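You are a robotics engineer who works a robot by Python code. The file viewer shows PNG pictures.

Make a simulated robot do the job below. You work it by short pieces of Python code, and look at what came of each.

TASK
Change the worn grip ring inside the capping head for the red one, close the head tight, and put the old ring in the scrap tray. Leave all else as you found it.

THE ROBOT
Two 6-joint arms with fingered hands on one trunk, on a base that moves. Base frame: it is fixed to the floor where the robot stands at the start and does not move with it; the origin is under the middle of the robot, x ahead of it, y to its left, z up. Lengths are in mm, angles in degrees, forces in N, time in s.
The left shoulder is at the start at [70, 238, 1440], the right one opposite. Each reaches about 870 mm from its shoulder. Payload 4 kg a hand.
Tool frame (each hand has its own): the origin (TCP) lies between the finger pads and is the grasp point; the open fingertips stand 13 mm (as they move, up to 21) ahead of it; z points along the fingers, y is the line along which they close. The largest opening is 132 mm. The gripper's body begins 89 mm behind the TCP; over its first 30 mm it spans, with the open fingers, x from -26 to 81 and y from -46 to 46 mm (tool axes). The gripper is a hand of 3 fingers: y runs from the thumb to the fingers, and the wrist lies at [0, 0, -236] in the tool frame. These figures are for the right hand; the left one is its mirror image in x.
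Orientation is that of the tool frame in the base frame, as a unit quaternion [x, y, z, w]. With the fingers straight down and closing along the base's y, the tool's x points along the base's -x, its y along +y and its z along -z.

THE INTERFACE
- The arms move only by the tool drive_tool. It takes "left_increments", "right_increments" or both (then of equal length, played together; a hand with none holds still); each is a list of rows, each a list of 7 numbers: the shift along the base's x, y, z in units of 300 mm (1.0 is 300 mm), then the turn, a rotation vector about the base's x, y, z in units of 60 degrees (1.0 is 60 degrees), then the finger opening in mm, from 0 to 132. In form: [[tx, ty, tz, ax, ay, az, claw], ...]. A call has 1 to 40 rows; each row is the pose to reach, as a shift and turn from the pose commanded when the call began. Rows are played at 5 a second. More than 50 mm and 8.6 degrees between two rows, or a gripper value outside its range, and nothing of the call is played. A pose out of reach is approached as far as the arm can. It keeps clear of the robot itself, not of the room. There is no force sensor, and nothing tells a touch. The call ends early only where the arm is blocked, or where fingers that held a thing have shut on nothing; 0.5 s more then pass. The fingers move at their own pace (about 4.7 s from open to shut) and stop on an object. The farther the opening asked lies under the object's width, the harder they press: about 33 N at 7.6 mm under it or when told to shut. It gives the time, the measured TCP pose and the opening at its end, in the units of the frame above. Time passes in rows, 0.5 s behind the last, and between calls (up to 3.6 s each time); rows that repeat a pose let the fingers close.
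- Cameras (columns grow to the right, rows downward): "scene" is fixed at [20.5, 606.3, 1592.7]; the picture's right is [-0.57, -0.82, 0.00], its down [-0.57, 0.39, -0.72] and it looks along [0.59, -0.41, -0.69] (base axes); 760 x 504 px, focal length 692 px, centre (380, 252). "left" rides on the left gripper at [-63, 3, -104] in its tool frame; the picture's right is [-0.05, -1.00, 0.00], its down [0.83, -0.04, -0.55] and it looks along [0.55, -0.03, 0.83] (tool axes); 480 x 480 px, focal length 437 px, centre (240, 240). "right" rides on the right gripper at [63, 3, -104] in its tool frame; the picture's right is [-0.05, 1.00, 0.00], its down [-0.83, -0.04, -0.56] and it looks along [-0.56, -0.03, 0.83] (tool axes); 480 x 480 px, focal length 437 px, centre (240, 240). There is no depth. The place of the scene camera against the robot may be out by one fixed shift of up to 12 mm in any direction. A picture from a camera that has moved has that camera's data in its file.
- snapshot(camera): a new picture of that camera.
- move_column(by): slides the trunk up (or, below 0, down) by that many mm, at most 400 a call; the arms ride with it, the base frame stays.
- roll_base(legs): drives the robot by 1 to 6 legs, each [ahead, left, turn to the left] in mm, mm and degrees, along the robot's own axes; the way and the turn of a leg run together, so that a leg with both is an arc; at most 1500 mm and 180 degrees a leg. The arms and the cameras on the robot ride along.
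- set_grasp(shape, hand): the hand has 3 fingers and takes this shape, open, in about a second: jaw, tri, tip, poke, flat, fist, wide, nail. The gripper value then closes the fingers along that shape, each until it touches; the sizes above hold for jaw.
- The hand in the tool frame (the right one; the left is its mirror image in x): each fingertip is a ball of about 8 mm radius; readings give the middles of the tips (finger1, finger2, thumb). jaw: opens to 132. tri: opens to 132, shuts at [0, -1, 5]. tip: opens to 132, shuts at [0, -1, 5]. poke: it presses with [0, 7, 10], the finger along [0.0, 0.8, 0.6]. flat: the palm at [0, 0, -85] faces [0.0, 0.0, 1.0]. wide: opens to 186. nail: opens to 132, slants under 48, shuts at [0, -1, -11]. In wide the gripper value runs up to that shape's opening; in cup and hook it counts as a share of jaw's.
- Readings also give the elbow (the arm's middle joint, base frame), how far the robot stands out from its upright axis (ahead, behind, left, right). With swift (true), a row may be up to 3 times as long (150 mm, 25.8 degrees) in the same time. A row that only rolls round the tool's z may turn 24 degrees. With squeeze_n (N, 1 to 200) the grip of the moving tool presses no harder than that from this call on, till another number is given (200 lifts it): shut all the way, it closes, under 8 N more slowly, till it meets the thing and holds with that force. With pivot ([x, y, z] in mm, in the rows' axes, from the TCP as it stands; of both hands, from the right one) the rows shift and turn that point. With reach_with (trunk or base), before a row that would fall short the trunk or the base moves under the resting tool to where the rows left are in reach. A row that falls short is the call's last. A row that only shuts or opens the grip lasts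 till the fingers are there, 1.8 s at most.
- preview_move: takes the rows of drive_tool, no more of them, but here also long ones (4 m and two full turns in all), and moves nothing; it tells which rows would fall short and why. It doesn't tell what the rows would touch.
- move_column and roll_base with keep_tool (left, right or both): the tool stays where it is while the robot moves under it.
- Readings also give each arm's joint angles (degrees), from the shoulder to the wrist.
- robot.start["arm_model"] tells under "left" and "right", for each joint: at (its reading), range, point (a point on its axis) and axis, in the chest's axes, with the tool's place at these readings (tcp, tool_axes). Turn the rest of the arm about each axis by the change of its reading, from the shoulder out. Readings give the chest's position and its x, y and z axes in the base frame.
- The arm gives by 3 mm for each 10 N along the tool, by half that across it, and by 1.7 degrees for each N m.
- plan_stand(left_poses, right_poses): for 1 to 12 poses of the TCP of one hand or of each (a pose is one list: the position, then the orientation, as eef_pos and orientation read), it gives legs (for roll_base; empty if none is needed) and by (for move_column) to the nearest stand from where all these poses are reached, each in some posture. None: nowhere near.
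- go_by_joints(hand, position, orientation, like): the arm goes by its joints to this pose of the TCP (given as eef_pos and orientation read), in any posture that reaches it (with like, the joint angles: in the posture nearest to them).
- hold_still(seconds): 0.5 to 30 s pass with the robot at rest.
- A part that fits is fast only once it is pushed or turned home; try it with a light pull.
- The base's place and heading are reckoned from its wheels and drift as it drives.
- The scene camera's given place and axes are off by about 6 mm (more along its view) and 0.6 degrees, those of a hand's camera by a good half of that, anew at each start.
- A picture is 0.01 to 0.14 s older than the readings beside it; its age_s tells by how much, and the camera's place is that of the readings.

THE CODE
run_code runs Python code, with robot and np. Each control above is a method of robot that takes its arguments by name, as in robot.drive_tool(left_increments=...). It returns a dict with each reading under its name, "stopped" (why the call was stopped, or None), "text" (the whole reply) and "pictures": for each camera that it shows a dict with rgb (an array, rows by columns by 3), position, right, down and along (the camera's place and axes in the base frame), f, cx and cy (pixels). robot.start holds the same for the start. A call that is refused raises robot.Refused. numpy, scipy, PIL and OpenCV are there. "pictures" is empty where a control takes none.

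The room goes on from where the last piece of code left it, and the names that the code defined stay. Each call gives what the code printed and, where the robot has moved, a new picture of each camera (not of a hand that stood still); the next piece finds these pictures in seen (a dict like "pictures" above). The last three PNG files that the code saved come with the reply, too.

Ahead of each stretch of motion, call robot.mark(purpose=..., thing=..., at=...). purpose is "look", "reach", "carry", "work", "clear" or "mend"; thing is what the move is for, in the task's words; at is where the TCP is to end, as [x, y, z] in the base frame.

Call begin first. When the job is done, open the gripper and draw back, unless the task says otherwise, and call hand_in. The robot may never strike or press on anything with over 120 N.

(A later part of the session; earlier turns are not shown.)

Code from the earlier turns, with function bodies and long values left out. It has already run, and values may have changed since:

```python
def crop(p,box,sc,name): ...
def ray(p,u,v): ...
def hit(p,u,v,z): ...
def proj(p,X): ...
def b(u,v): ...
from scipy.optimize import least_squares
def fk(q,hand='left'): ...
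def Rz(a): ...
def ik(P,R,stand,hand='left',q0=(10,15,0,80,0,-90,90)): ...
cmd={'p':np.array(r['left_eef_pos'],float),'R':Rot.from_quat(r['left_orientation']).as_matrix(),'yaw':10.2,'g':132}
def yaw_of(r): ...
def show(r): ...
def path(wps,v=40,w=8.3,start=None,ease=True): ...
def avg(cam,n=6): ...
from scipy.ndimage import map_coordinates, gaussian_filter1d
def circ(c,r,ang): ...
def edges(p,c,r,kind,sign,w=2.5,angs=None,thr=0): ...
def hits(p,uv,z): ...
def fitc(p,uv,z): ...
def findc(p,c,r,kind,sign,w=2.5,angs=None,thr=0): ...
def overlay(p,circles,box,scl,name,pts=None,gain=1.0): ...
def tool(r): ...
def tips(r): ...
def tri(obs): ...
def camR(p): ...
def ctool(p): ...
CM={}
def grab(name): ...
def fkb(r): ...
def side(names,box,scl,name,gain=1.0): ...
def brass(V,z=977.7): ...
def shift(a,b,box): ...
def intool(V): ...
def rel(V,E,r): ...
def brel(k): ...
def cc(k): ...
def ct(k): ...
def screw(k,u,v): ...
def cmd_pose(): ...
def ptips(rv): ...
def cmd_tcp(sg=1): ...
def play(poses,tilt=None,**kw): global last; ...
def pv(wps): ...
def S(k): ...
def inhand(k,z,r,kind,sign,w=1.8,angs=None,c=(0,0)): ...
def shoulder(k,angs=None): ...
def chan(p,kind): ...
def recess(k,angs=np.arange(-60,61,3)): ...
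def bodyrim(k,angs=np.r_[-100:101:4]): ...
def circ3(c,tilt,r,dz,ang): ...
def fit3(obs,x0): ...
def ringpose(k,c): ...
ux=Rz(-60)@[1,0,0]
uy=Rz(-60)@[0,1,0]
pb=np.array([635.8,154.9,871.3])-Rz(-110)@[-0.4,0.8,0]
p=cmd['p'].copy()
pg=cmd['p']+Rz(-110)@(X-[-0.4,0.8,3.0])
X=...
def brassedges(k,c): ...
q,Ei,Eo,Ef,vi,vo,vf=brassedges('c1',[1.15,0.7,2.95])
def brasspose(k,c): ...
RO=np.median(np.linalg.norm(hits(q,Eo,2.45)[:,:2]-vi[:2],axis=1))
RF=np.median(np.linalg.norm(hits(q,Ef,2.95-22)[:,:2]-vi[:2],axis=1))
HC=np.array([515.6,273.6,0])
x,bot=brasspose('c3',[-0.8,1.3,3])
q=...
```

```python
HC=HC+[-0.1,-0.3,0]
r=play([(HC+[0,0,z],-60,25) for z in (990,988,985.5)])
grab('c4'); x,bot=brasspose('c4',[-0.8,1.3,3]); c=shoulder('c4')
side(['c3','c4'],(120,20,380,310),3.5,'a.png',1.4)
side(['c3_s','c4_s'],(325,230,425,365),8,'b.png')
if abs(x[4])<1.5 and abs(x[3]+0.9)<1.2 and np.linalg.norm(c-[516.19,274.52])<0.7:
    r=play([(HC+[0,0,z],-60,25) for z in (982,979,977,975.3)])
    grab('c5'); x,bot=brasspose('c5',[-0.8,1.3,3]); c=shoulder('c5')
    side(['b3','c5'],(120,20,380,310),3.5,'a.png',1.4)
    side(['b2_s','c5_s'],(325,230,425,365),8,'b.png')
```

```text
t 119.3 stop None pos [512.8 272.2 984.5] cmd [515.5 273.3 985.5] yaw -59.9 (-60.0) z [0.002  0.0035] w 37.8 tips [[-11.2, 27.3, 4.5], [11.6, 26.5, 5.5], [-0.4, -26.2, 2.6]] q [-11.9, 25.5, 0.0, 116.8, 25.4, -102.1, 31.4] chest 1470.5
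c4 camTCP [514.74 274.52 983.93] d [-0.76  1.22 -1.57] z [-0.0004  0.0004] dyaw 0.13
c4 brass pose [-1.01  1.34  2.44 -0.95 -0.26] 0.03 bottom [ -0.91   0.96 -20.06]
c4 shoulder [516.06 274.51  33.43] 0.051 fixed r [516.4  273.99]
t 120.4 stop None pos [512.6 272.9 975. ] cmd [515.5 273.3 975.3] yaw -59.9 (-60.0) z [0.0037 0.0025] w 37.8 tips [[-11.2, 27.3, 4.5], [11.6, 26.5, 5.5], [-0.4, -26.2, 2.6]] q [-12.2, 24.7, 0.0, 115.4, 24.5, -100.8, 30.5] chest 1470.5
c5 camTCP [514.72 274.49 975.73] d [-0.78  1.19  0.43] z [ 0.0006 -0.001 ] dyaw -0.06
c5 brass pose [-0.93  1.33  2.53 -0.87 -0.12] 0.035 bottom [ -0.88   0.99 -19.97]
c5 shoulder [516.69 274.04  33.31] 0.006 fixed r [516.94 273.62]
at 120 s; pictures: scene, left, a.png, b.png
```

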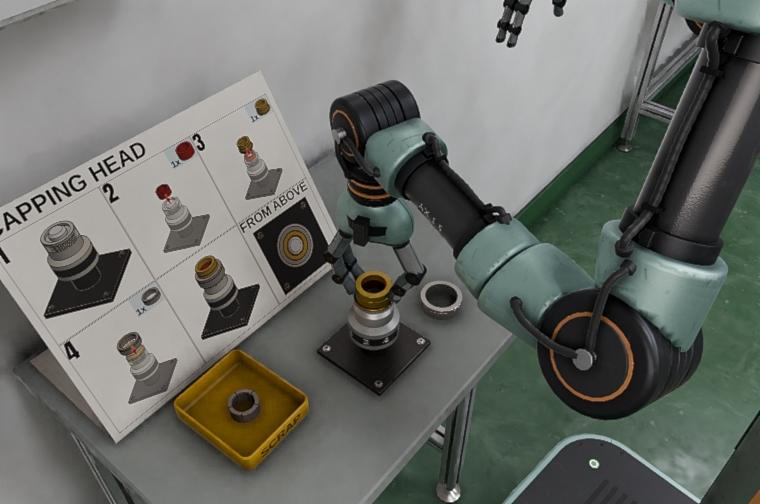

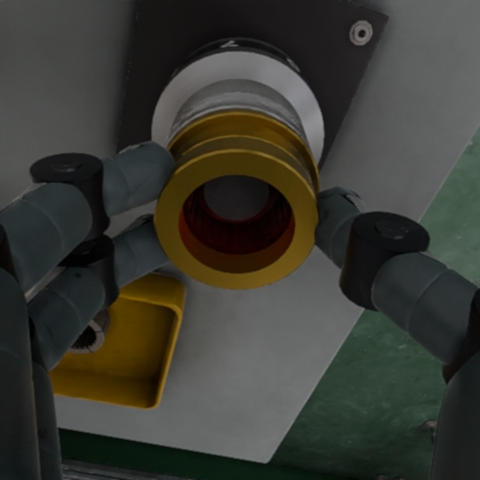

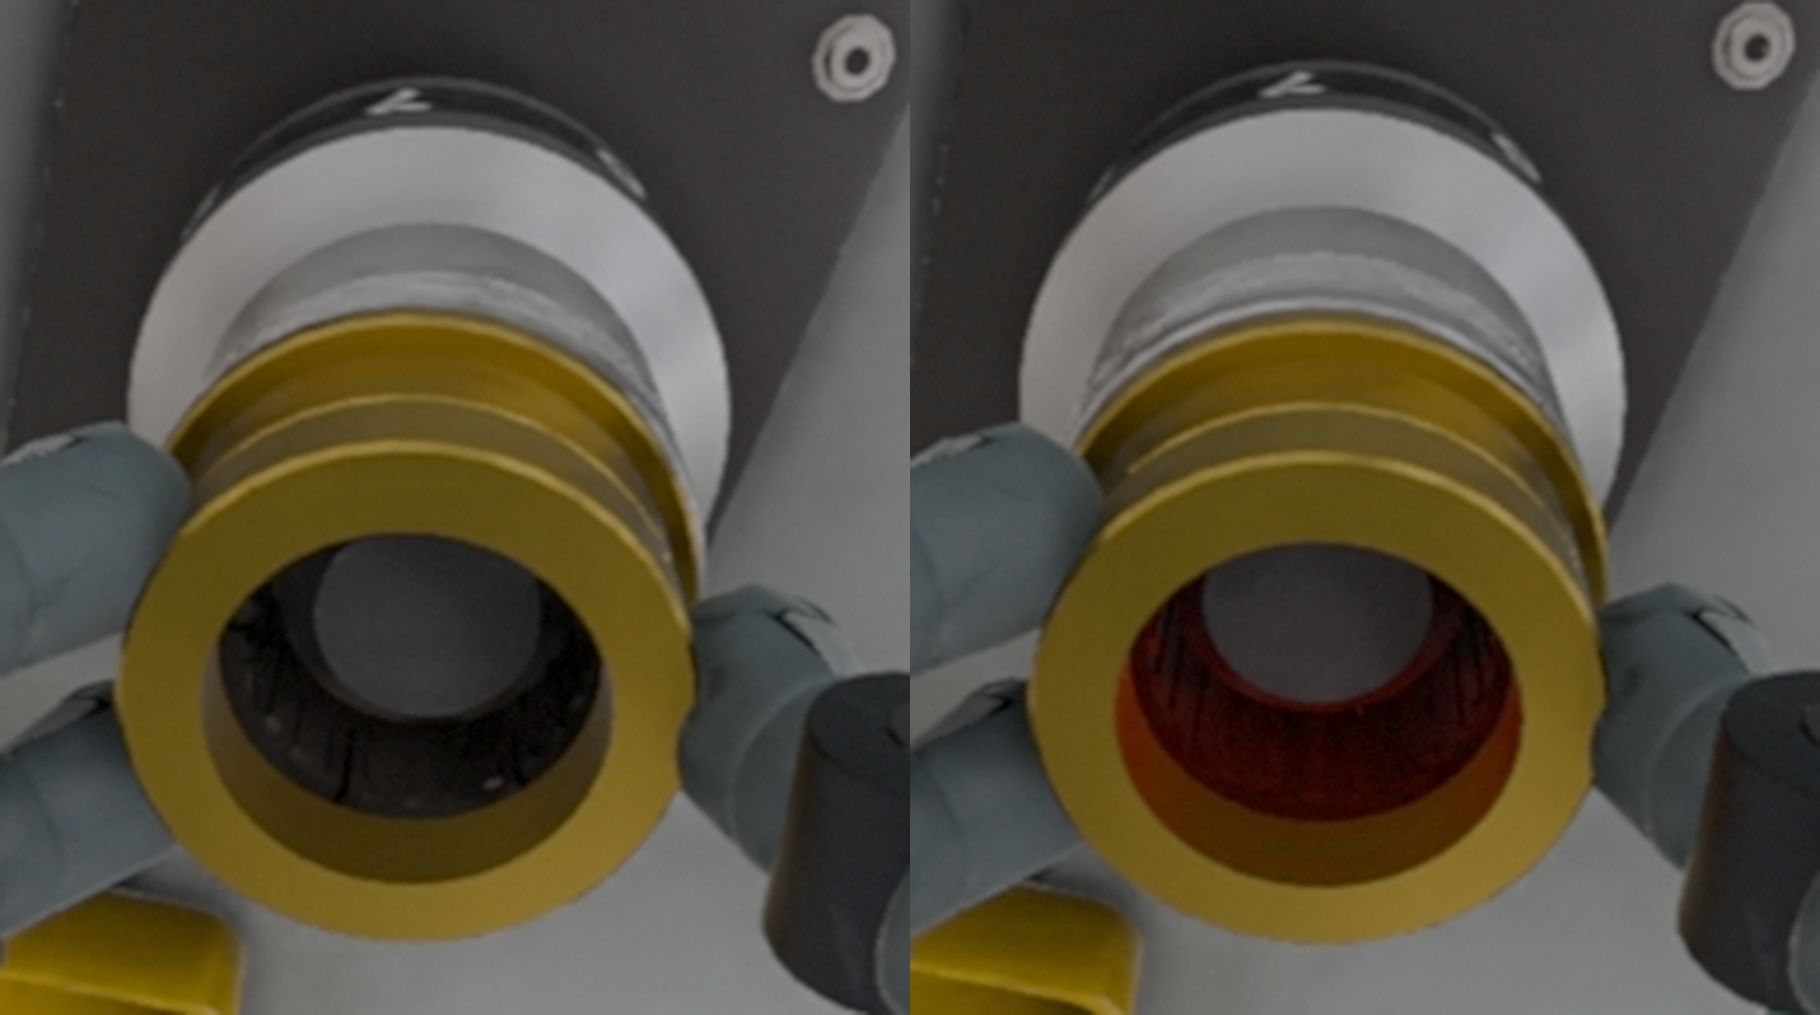

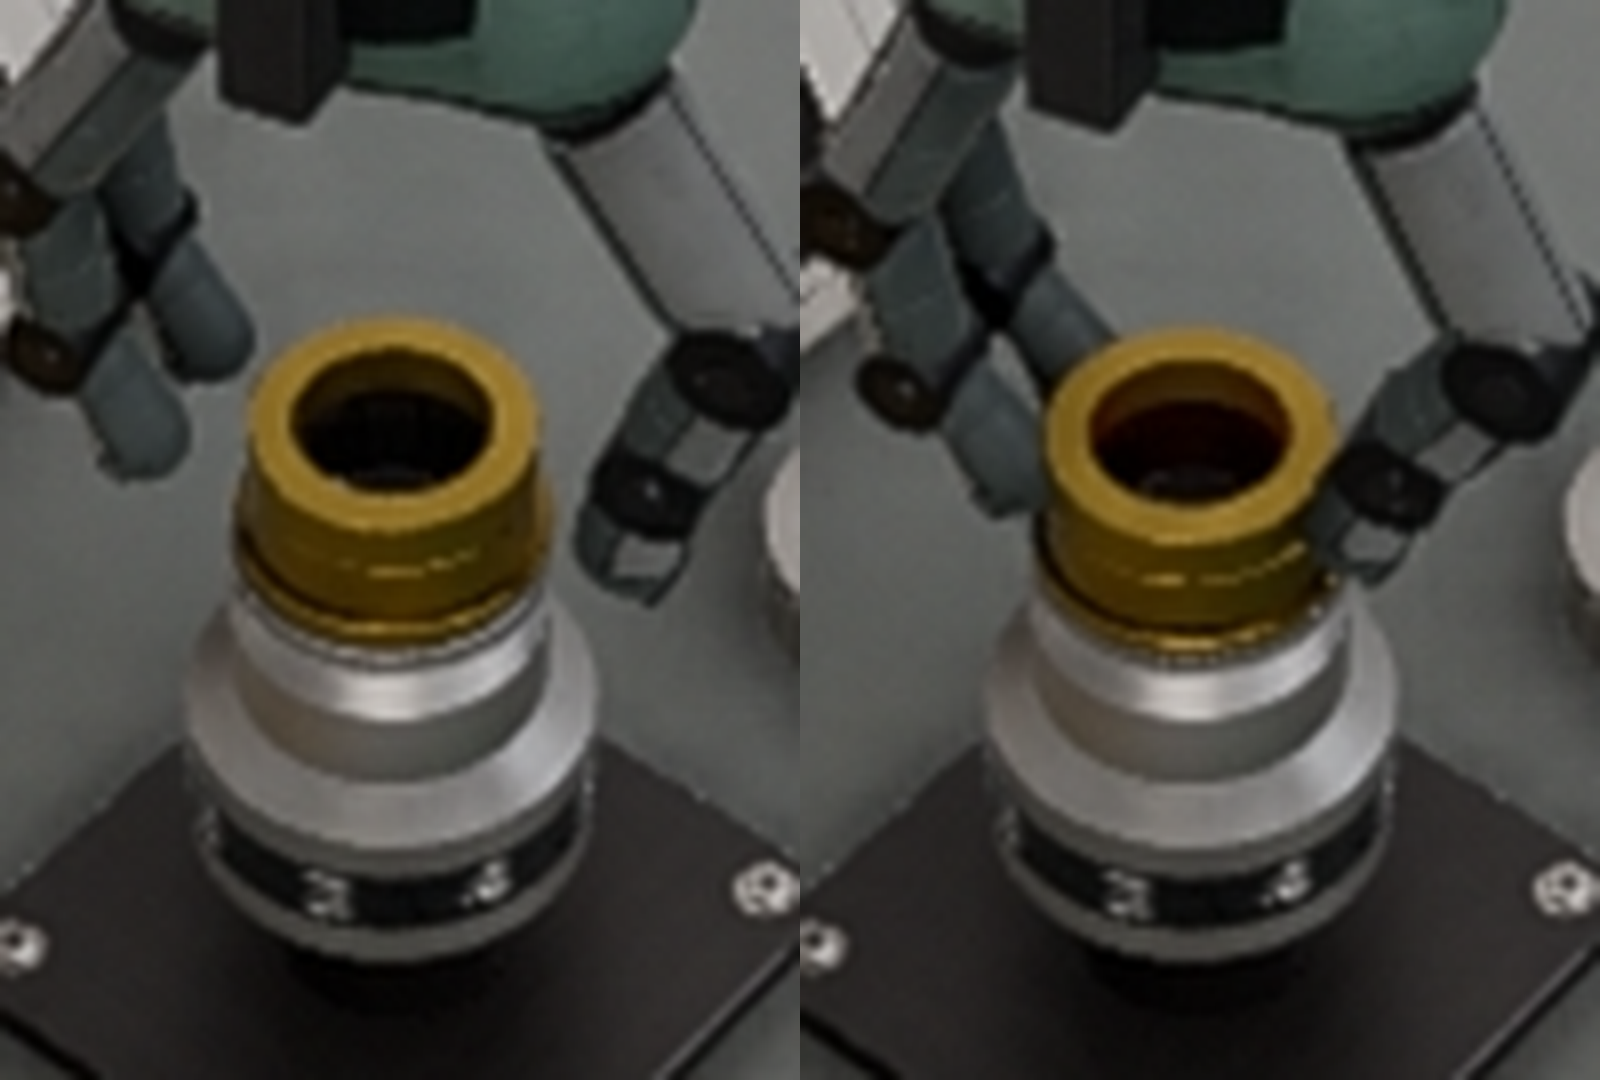

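```python
def sbrass(k):
    v,e,E=findc(S(k),[517.3,275.2,977.5],15.56,'R',1,w=3); print(k,'scene brass',v.round(2),round(e,3)); return v
for k in ('scene0','v1_s','v2_s','v6_s','n2_s','b2_s','c5_s'): v=sbrass(k)
for k in ('r4','r6','r8','c3','c5'):
    q=cc(k); I=chan(q,'G'); pts=[]
    c=shoulder(k)
    for a in -60+np.r_[-50:51:3]:
        rr=np.linspace(23.5,26.5,61); uv=proj(q,circ([*c,955.8],rr,np.full(61,a))); j=gaussian_filter1d(map_coordinates(q['rgb'][...,2].astype(float),[uv[:,1]-.5,uv[:,0]-.5],order=1),4).argmax(); pts.append(rr[j])
    print('   rim highlight r about shoulder centre',np.round([np.mean(pts[:8]),np.mean(pts[13:21]),np.mean(pts[-8:])],2))
print('brass bottom',cmd['p']+Rz(-60)@bot)
```

```text
scene0 scene brass [517.32 275.21  15.53] 0.099
v1_s scene brass [517.27 275.21  15.56] 0.088
v2_s scene brass [517.36 275.17  15.47] 0.076
v6_s scene brass [517.29 275.19  15.49] 0.065
n2_s scene brass [518.53 273.78  15.56] 0.11
b2_s scene brass [518.54 273.74  15.5 ] 0.093
c5_s scene brass [516.83 275.45  15.49] 0.087
r4 shoulder [515.21 275.44  33.21] 0.022 fixed r [515.4  275.12]
   rim highlight r about shoulder centre [25.35 25.39 25.44]
r6 shoulder [514.88 275.86  33.31] 0.015 fixed r [515.14 275.45]
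   rim highlight r about shoulder centre [25.37 25.39 25.44]
r8 shoulder [516.29 274.75  33.34] 0.009 fixed r [516.58 274.3 ]
   rim highlight r about shoulder centre [25.34 25.29 25.36]
c3 shoulder [515.85 275.01  33.41] 0.018 fixed r [516.19 274.52]
   rim highlight r about shoulder centre [25.36 25.14 25.51]
c5 shoulder [516.69 274.04  33.31] 0.006 fixed r [516.94 273.62]
   rim highlight r about shoulder centre [25.66 25.26 25.41]
brass bottom [515.91651327 274.55810479 955.32797271]
at 120 s; pictures: none, as the robot has not moved
```

```python
p=HC+1.0*ux+0.2*uy
r=play([(p+[0,0,975.3],-60,25),(p+[0,0,974.3],-60,25),(p+[0,0,974.3],-60,60)])
grab('c6'); x,bot=brasspose('c6',[-0.8,1.3,3]); c=shoulder('c6'); sbrass('c6_s'); print('brass top',cmd['p']+Rz(-60)@x[:3])
side(['b2','c6'],(120,20,380,310),3.5,'a.png',1.4)
side(['v2_s','c6_s'],(325,230,425,365),8,'b.png')
```

```text
t 121.9 stop None pos [513.1 270.9 973.2] cmd [516.2 272.5 974.3] yaw -59.9 (-60.0) z [0.0037 0.0025] w 59.5 tips [[-12.2, 37.4, 5.3], [12.1, 38.5, 4.8], [0.1, -38.0, 4.1]] q [-12.2, 24.2, 0.0, 115.3, 24.0, -100.7, 30.2] chest 1470.5
c6 camTCP [514.81 272.59 973.27] d [-1.37  0.05 -1.03] z [0.0012 0.    ] dyaw 0.13
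c6 brass pose [-0.71  1.37  3.71 -0.36  0.08] 0.036 bottom [ -0.75   1.23 -18.79]
c6 shoulder [517.04 274.83  33.35] 0.011 fixed r [517.31 274.37]
c6_s scene brass [517.07 273.94  15.48] 0.097
brass top [517.00713074 273.83794533 978.00954927]
at 122 s; pictures: scene, left, a.png, b.png
```

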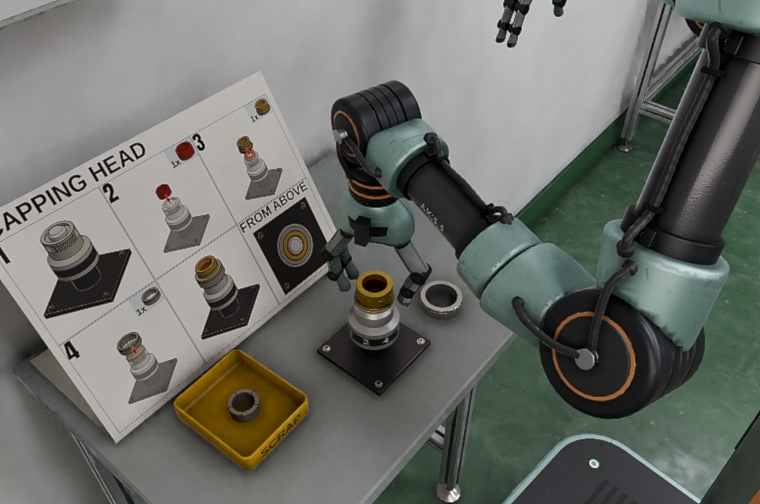

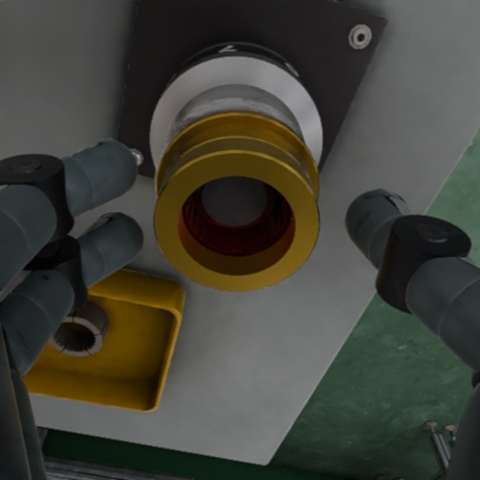

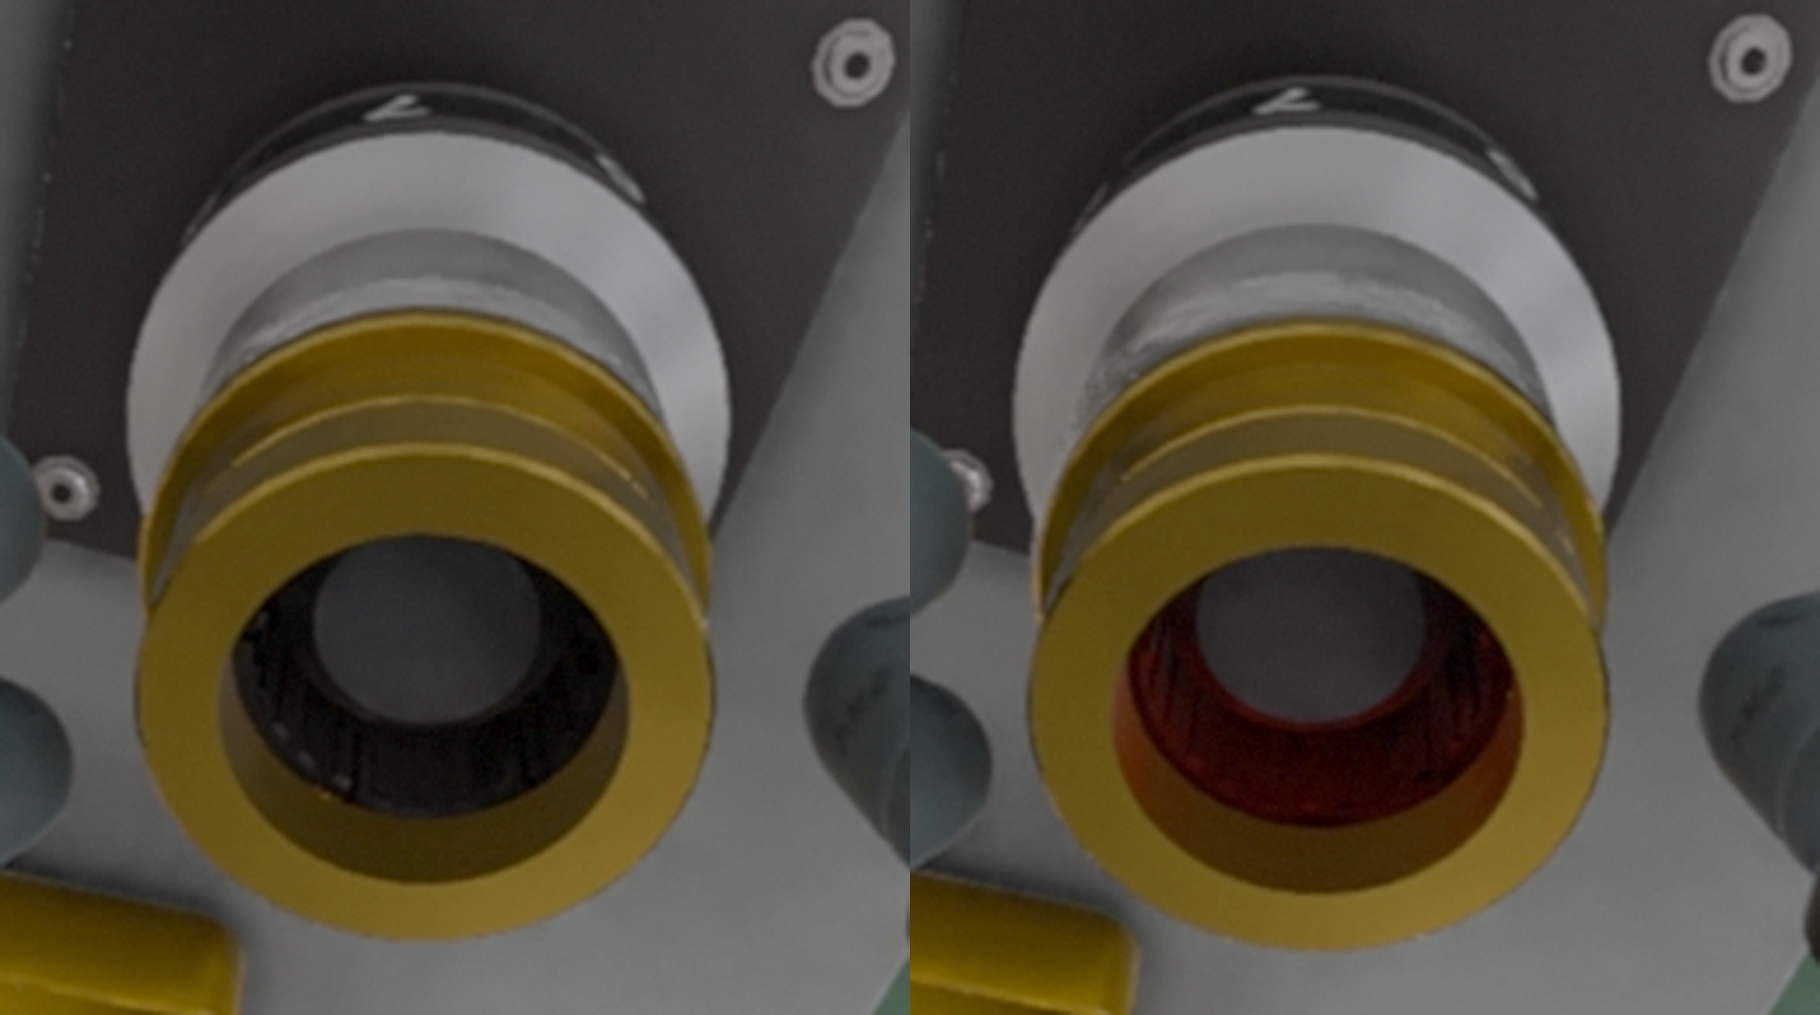

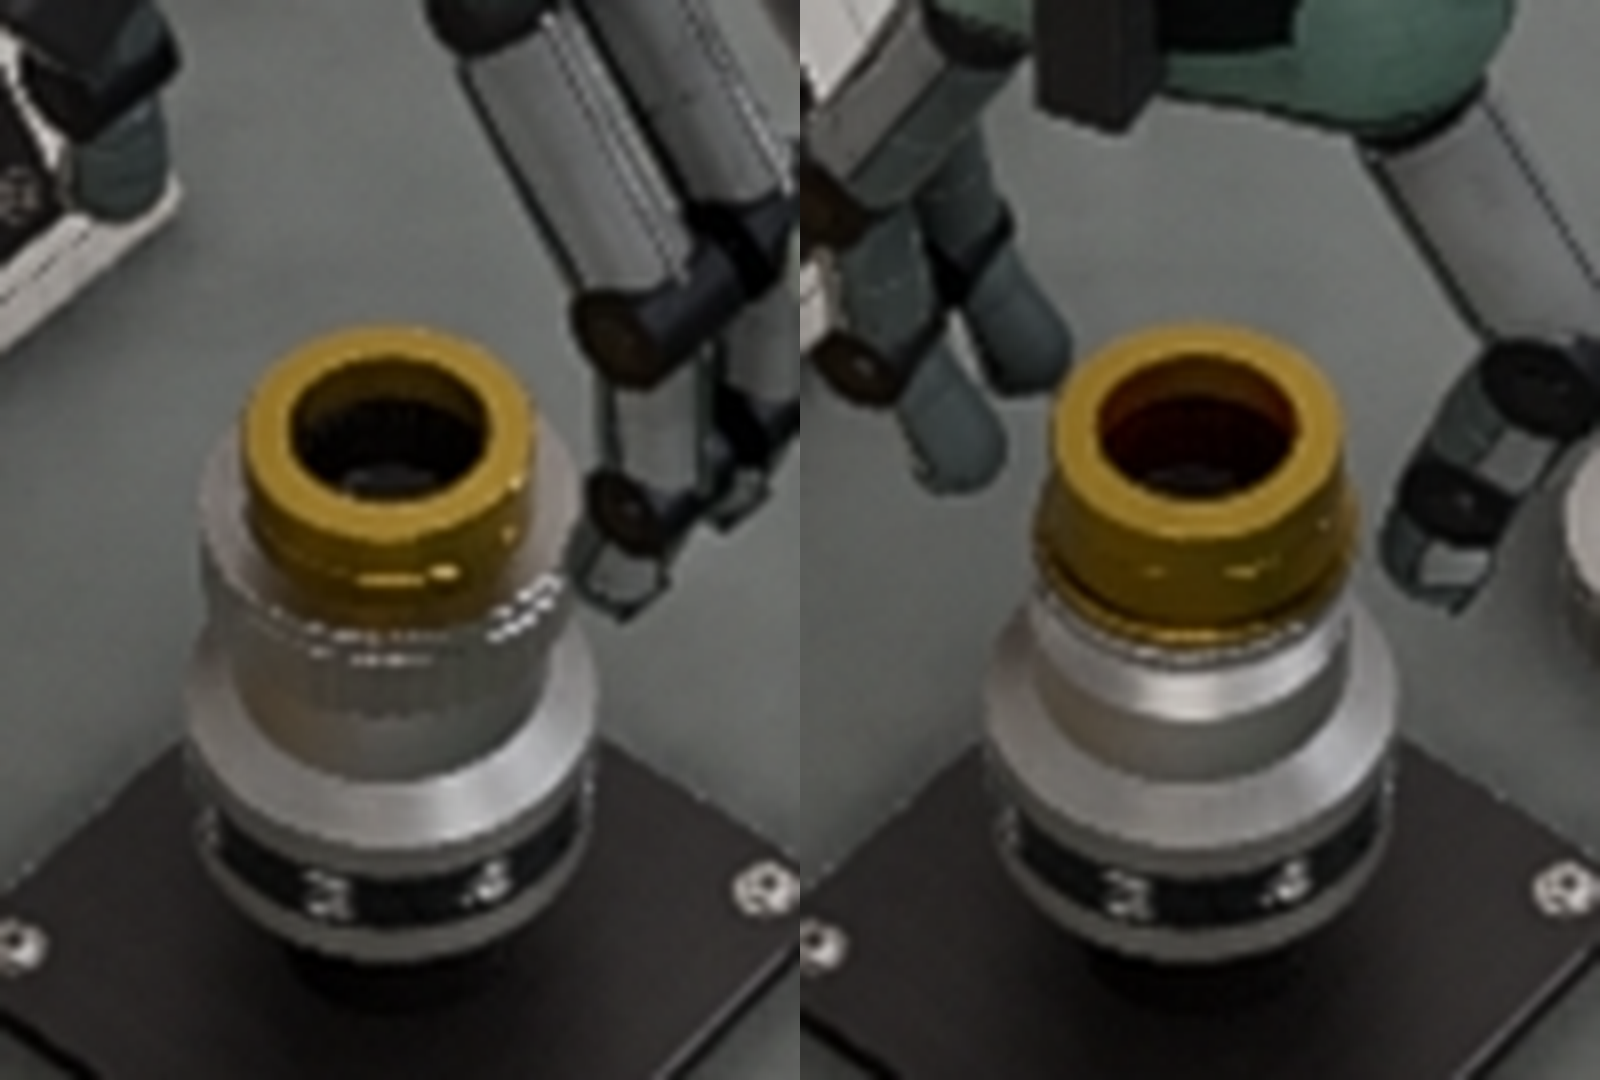

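```python
robot.mark(purpose='reach',thing='nut of the capping head',at=[530,153,865])
pn=np.array([529.8,152.5,865.3]); p=cmd['p'].copy()
r=play(path([(p+[0,0,29],-56,64),((522,215,1000),-42,70),((528,163,955),-27,74),(pn+[0,0,30],-20,74)],v=38)+[(pn+[0,0,z],-20,74) for z in (16,6,0)],squeeze_n=200)
grab('m1')
def nutpose(k,c=(0,0,3.5)):
    q=ct(k); v,e,E=findc(q,c,22.96,'g',1,w=2.5,angs=np.r_[-70:71:3])
    v2,e2,E2=findc(q,[v[0],v[1],c[2]],v[2],'g',1,w=1.3,angs=np.r_[100:261:3])
    x,e=fit3([(q,np.vstack([E,E2]),22.96,0)],[*c,0,0]); print(k,'nut',v.round(2),v2.round(2),'pose',x.round(2),round(e,3)); return x
nutpose('n2',(0,0,4.3)); x=nutpose('m1')
overlay(ct('m1'),[],(100,60,400,350),3.5,'a.png',pts=proj(ct('m1'),circ3(x[:3],x[3:],22.96,0,np.arange(0,360,10.))),gain=1.5)
```

```text
t 124.6 stop None pos [528.4 150.3 864.5] cmd [529.8 152.5 865.3] yaw -20.0 (-20.0) z [ 0.0036 -0.0027] w 72.0 tips [[-11.7, 43.6, 5.3], [11.4, 43.9, 4.2], [-0.3, -45.2, 3.3]] q [-12.5, -6.1, 0.0, 98.7, -5.8, -85.9, 58.9] chest 1469.4
m1 camTCP [528.5  152.21 864.52] d [-1.3  -0.29 -0.78] z [ 0.0032 -0.005 ] dyaw -0.0
n2 nut [ 0.71 -0.07 22.78] [ 0.51 -0.21 23.11] pose [ 0.65 -0.11  4.68 -0.37 -0.09] 0.021
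m1 nut [-0.49 -1.87 22.93] [-0.7  -1.99 23.27] pose [-0.12 -1.88  4.56 -0.21 -0.07] 0.024
at 125 s; pictures: scene, left, a.png
```

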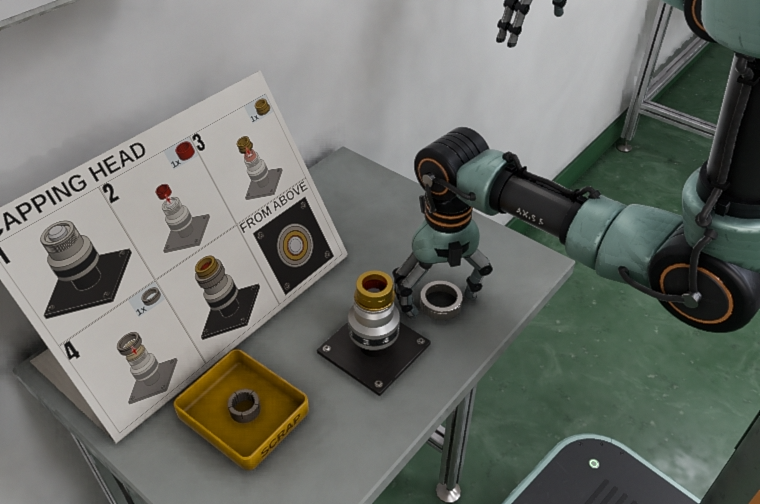

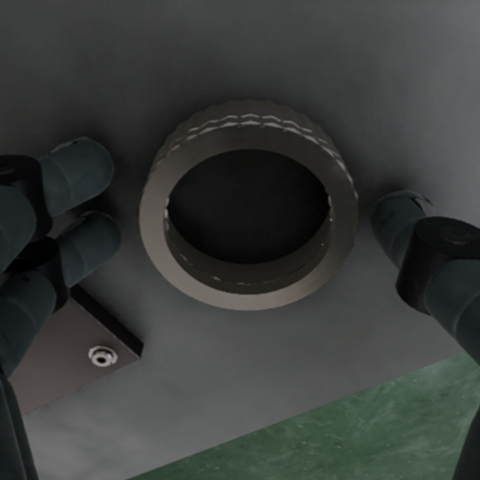

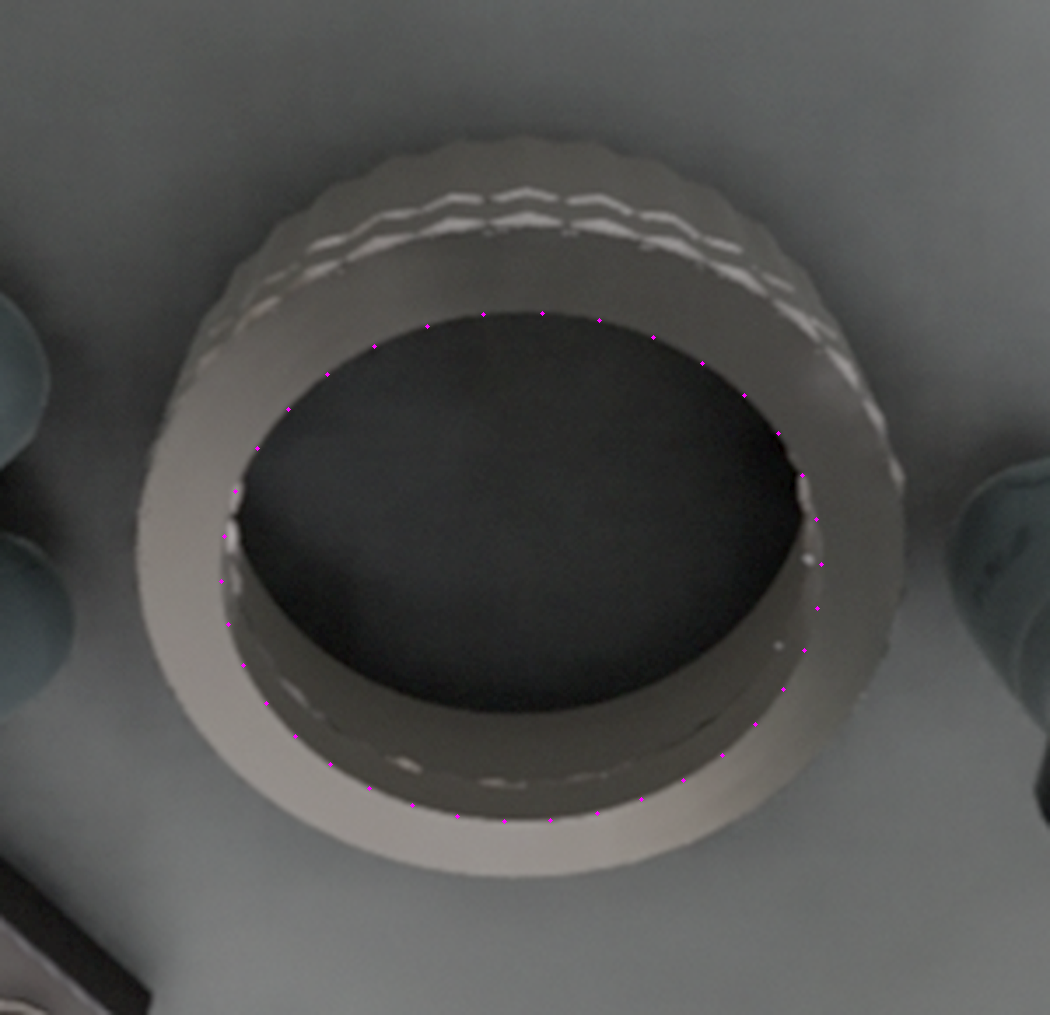

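```python
pg=cmd['p']+Rz(-20)@(x[:3]-[0,0.4,4.0])
r=play([(pg,-20,68),(pg,-20,42)],squeeze_n=200)
grab('m2'); x=nutpose('m2')
side(['m1','m2'],(60,60,420,350),2.6,'c.png',1.4)
if abs(x[3])<2 and abs(x[4])<2 and 48<r['left_gripper_width']<56:
    robot.mark(purpose='carry',thing='nut of the capping head',at=[517,274,964])
    YN=20
    HN=np.array([516.6,274.0,0])-Rz(YN)@[x[0],x[1],0]
    r=play(path([(pg+[0,0,30],-20,42),((528,163,958),-12,42),((523,212,1008),5,42),(HN+[0,0,1010],YN,42)],v=38)+[(HN+[0,0,1002],YN,42),(HN+[0,0,997],YN,42)])
    grab('m3')
    side(['m3'],(100,20,400,350),3.5,'a.png',1.4)
    side(['c6_s','m3_s'],(325,230,425,365),8,'b.png')
```

```text
t 125.4 stop None pos [525.5 148.4 865.2] cmd [528.9 150.4 865.9] yaw -20.1 (-20.0) z [ 0.0013 -0.0043] w 52.3 tips [[-12.2, 34.8, 4.2], [12.4, 34.4, 5.0], [0.8, -32.6, 2.9]] q [-12.8, -6.5, 0.0, 99.0, -6.2, -86.0, 58.8] chest 1469.4
m2 camTCP [528.46 149.57 864.56] d [-0.44 -0.83 -1.3 ] z [ 0.0013 -0.0028] dyaw -0.13
m2 nut [-0.07  1.7  22.8 ] [-0.22  1.55 23.13] pose [-0.07  1.67  3.95 -0.46 -0.15] 0.023
t 127.9 stop None pos [514.3 270.9 996.4] cmd [517.2 272.5 997. ] yaw 19.9 (20.0) z [-0.0036 -0.0027] w 51.5 tips [[-11.8, 35.7, 5.4], [12.2, 33.9, 4.9], [0.8, -32.6, 2.9]] q [-10.9, 26.1, 0.0, 118.2, 26.5, -104.6, 112.3] chest 1470.8
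m3 camTCP [515.99 274.34 996.59] d [-1.25  1.88 -0.41] z [-0.0045 -0.0012] dyaw 0.07
at 128 s; pictures: scene, left, c.png, a.png, b.png
```

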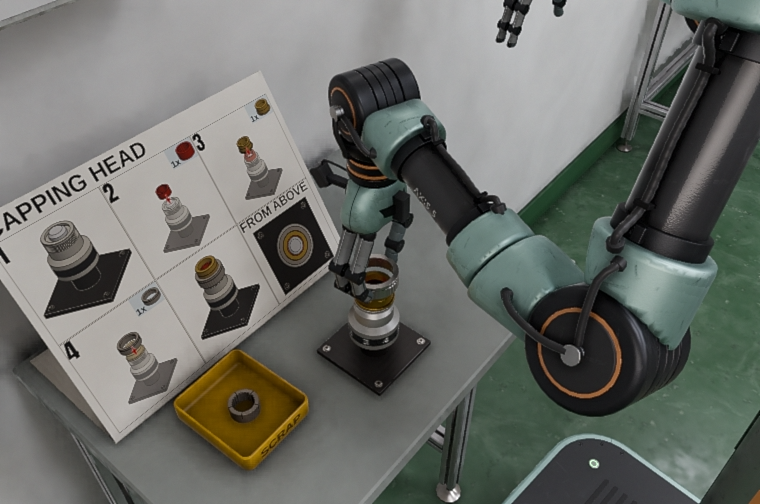

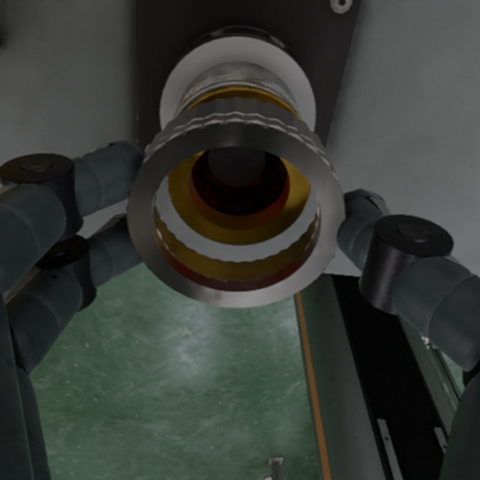

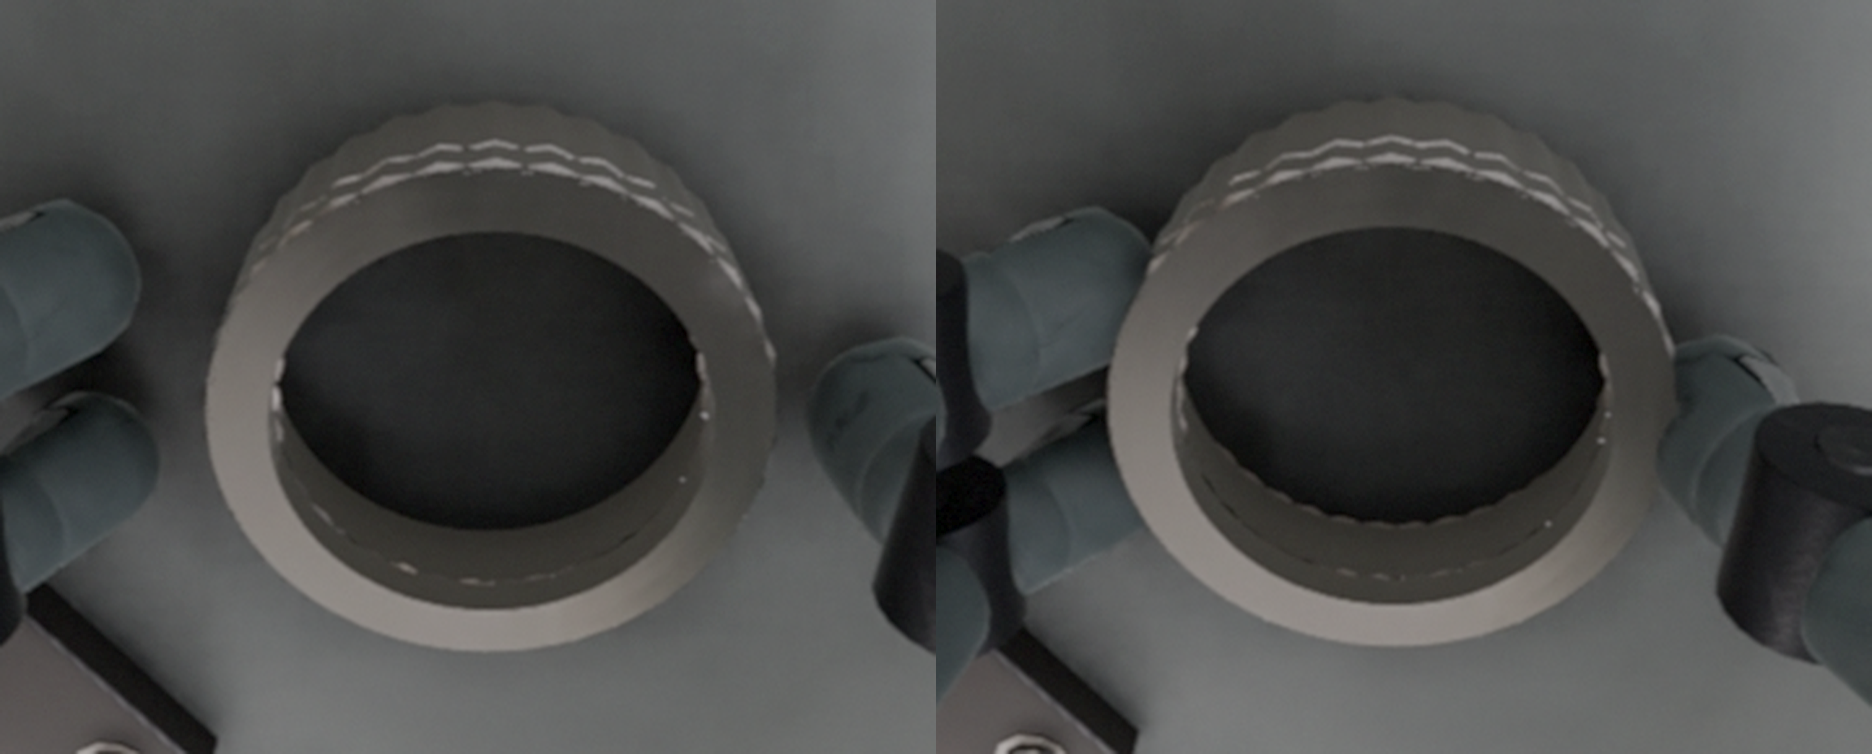

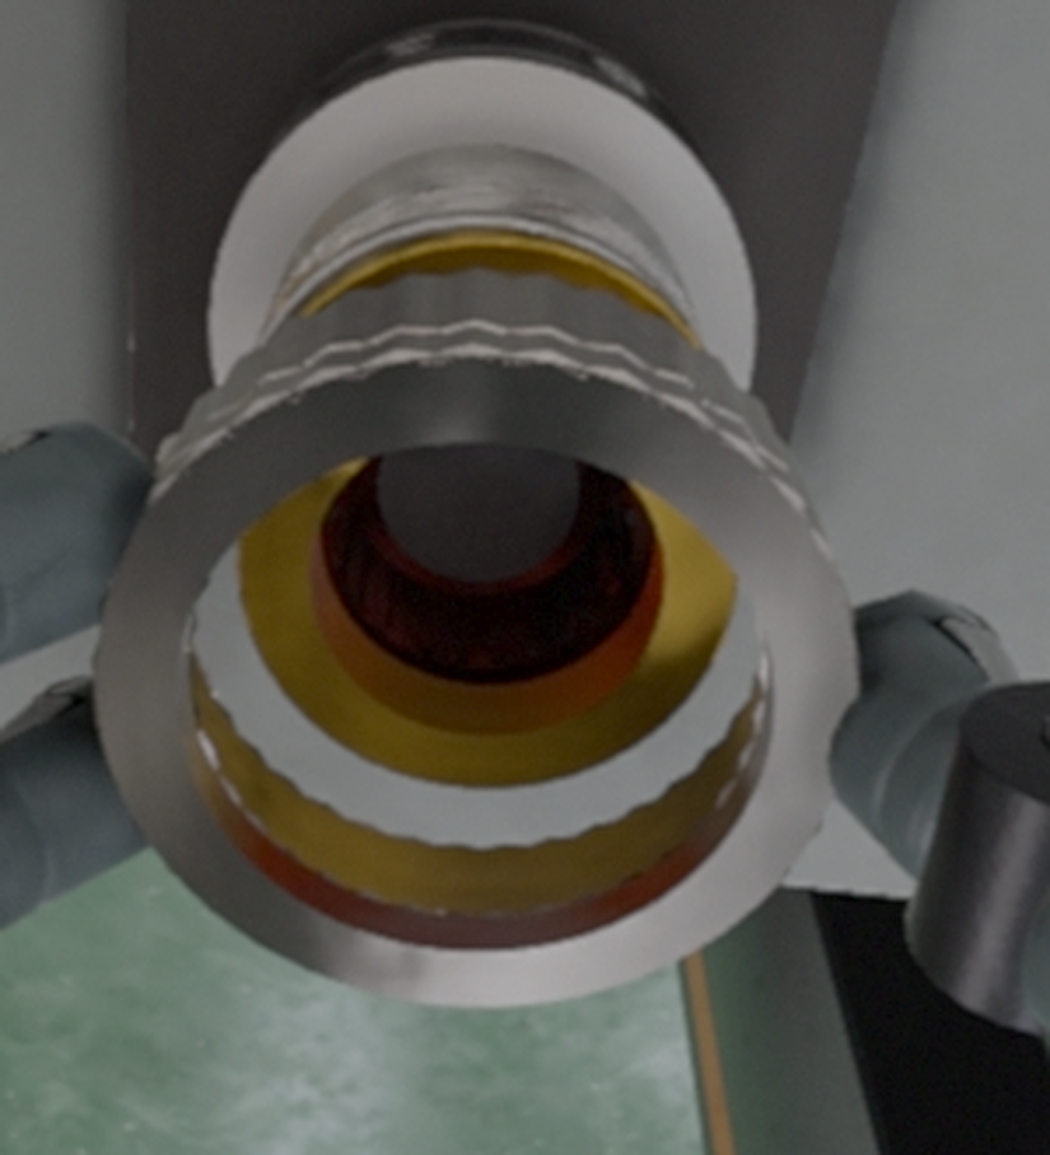

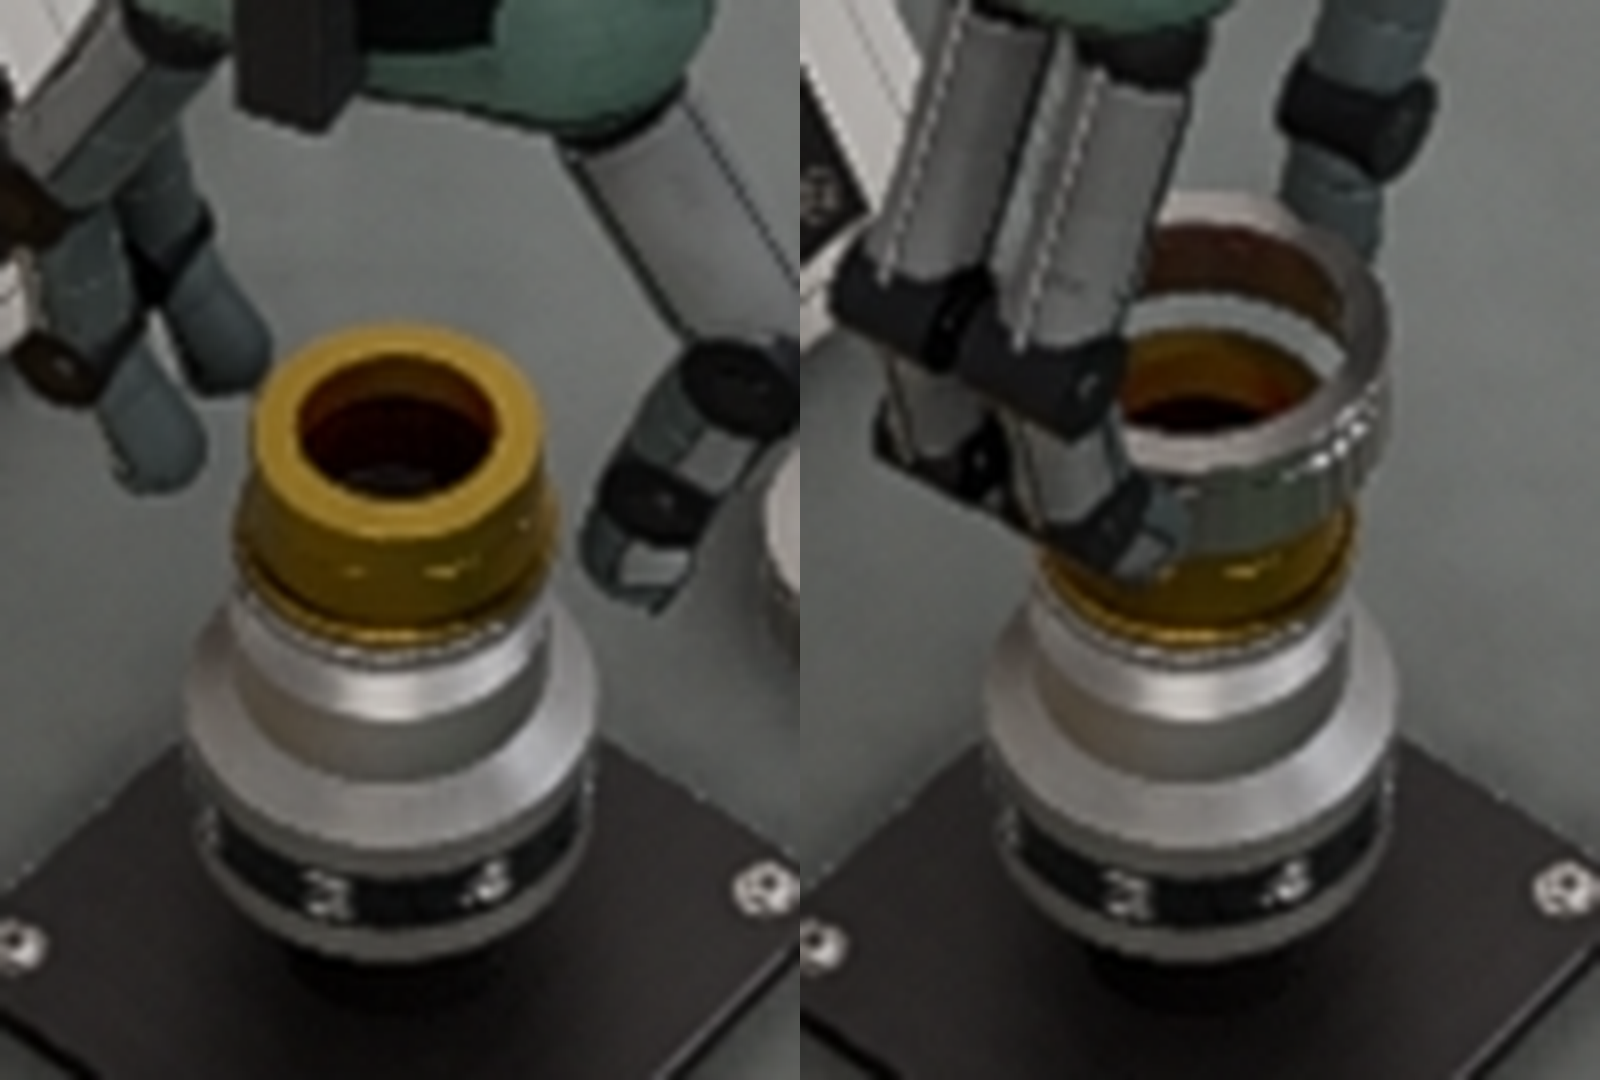

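```python
def fixedc(q,c,r,kind,sign,angs,w=2):
    v,e,E=findc(q,c,r,kind,sign,w=w,angs=angs); Xh=hits(q,E,c[2])[:,:2]
    return least_squares(lambda c_:np.linalg.norm(Xh-c_,axis=1)-r,v[:2],loss='cauchy',f_scale=.2).x,v,e
def state(k):
    y=CM[k]['yaw']
    n,v,e=fixedc(ct(k),[0,1.6,3.95],23.05,'G',1,np.r_[115:246:3],w=1.5); nw=(CM[k]['p']+Rz(y)@[*n,0])[:2]
    bb,vb,eb=fixedc(cc(k),[516.6,274,977.6],22.4,'y',-1,y+np.r_[125:236:3])
    print(k,'nut rel',n.round(2),v.round(2),round(e,3),'nut cmd',nw.round(2),'brass',bb.round(2),vb.round(2),round(eb,3)); sh=shoulder(k)
    return nw,bb,sh
nw,bb,sh=state('m3')
d=(0.7*bb+0.3*sh)-nw; print(d)
if np.linalg.norm(d)<2.5:
    HN=HN+[*d,0]
    r=play([(HN+[0,0,z],YN,42) for z in (993,987,982.5,980)])
    grab('m4'); nw,bb,sh=state('m4')
    side(['m3','m4'],(100,20,400,350),3,'a.png',1.4)
```

```text
m3 nut rel [0.45 1.46] [ 0.22  1.45 22.85] 0.031 nut cmd [517.16 273.99] brass [517.91 273.49] [517.64 273.4   22.16] 0.032
m3 shoulder [518.01 274.37  33.21] 0.015 fixed r [518.36 274.49]
[ 0.88083489 -0.19166511]
t 129.1 stop None pos [516.  271.1 979.7] cmd [518.1 272.3 980. ] yaw 19.9 (20.0) z [-0.0016 -0.0023] w 51.5 tips [[-11.8, 35.7, 5.4], [12.2, 33.9, 4.9], [0.8, -32.6, 2.9]] q [-11.4, 24.2, 0.0, 115.7, 24.3, -102.3, 110.4] chest 1470.8
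m4 camTCP [517.26 273.09 979.39] d [-0.85  0.82 -0.61] z [-0.0026 -0.001 ] dyaw 0.04
m4 nut rel [0.44 1.47] [-1.17  0.66 21.35] 0.112 nut cmd [518.03 273.8 ] brass [517.61 273.24] [517.7  273.26  22.47] 0.036
m4 shoulder [518.13 274.42  33.24] 0.029 fixed r [518.51 274.55]
at 129 s; pictures: scene, left, a.png
```

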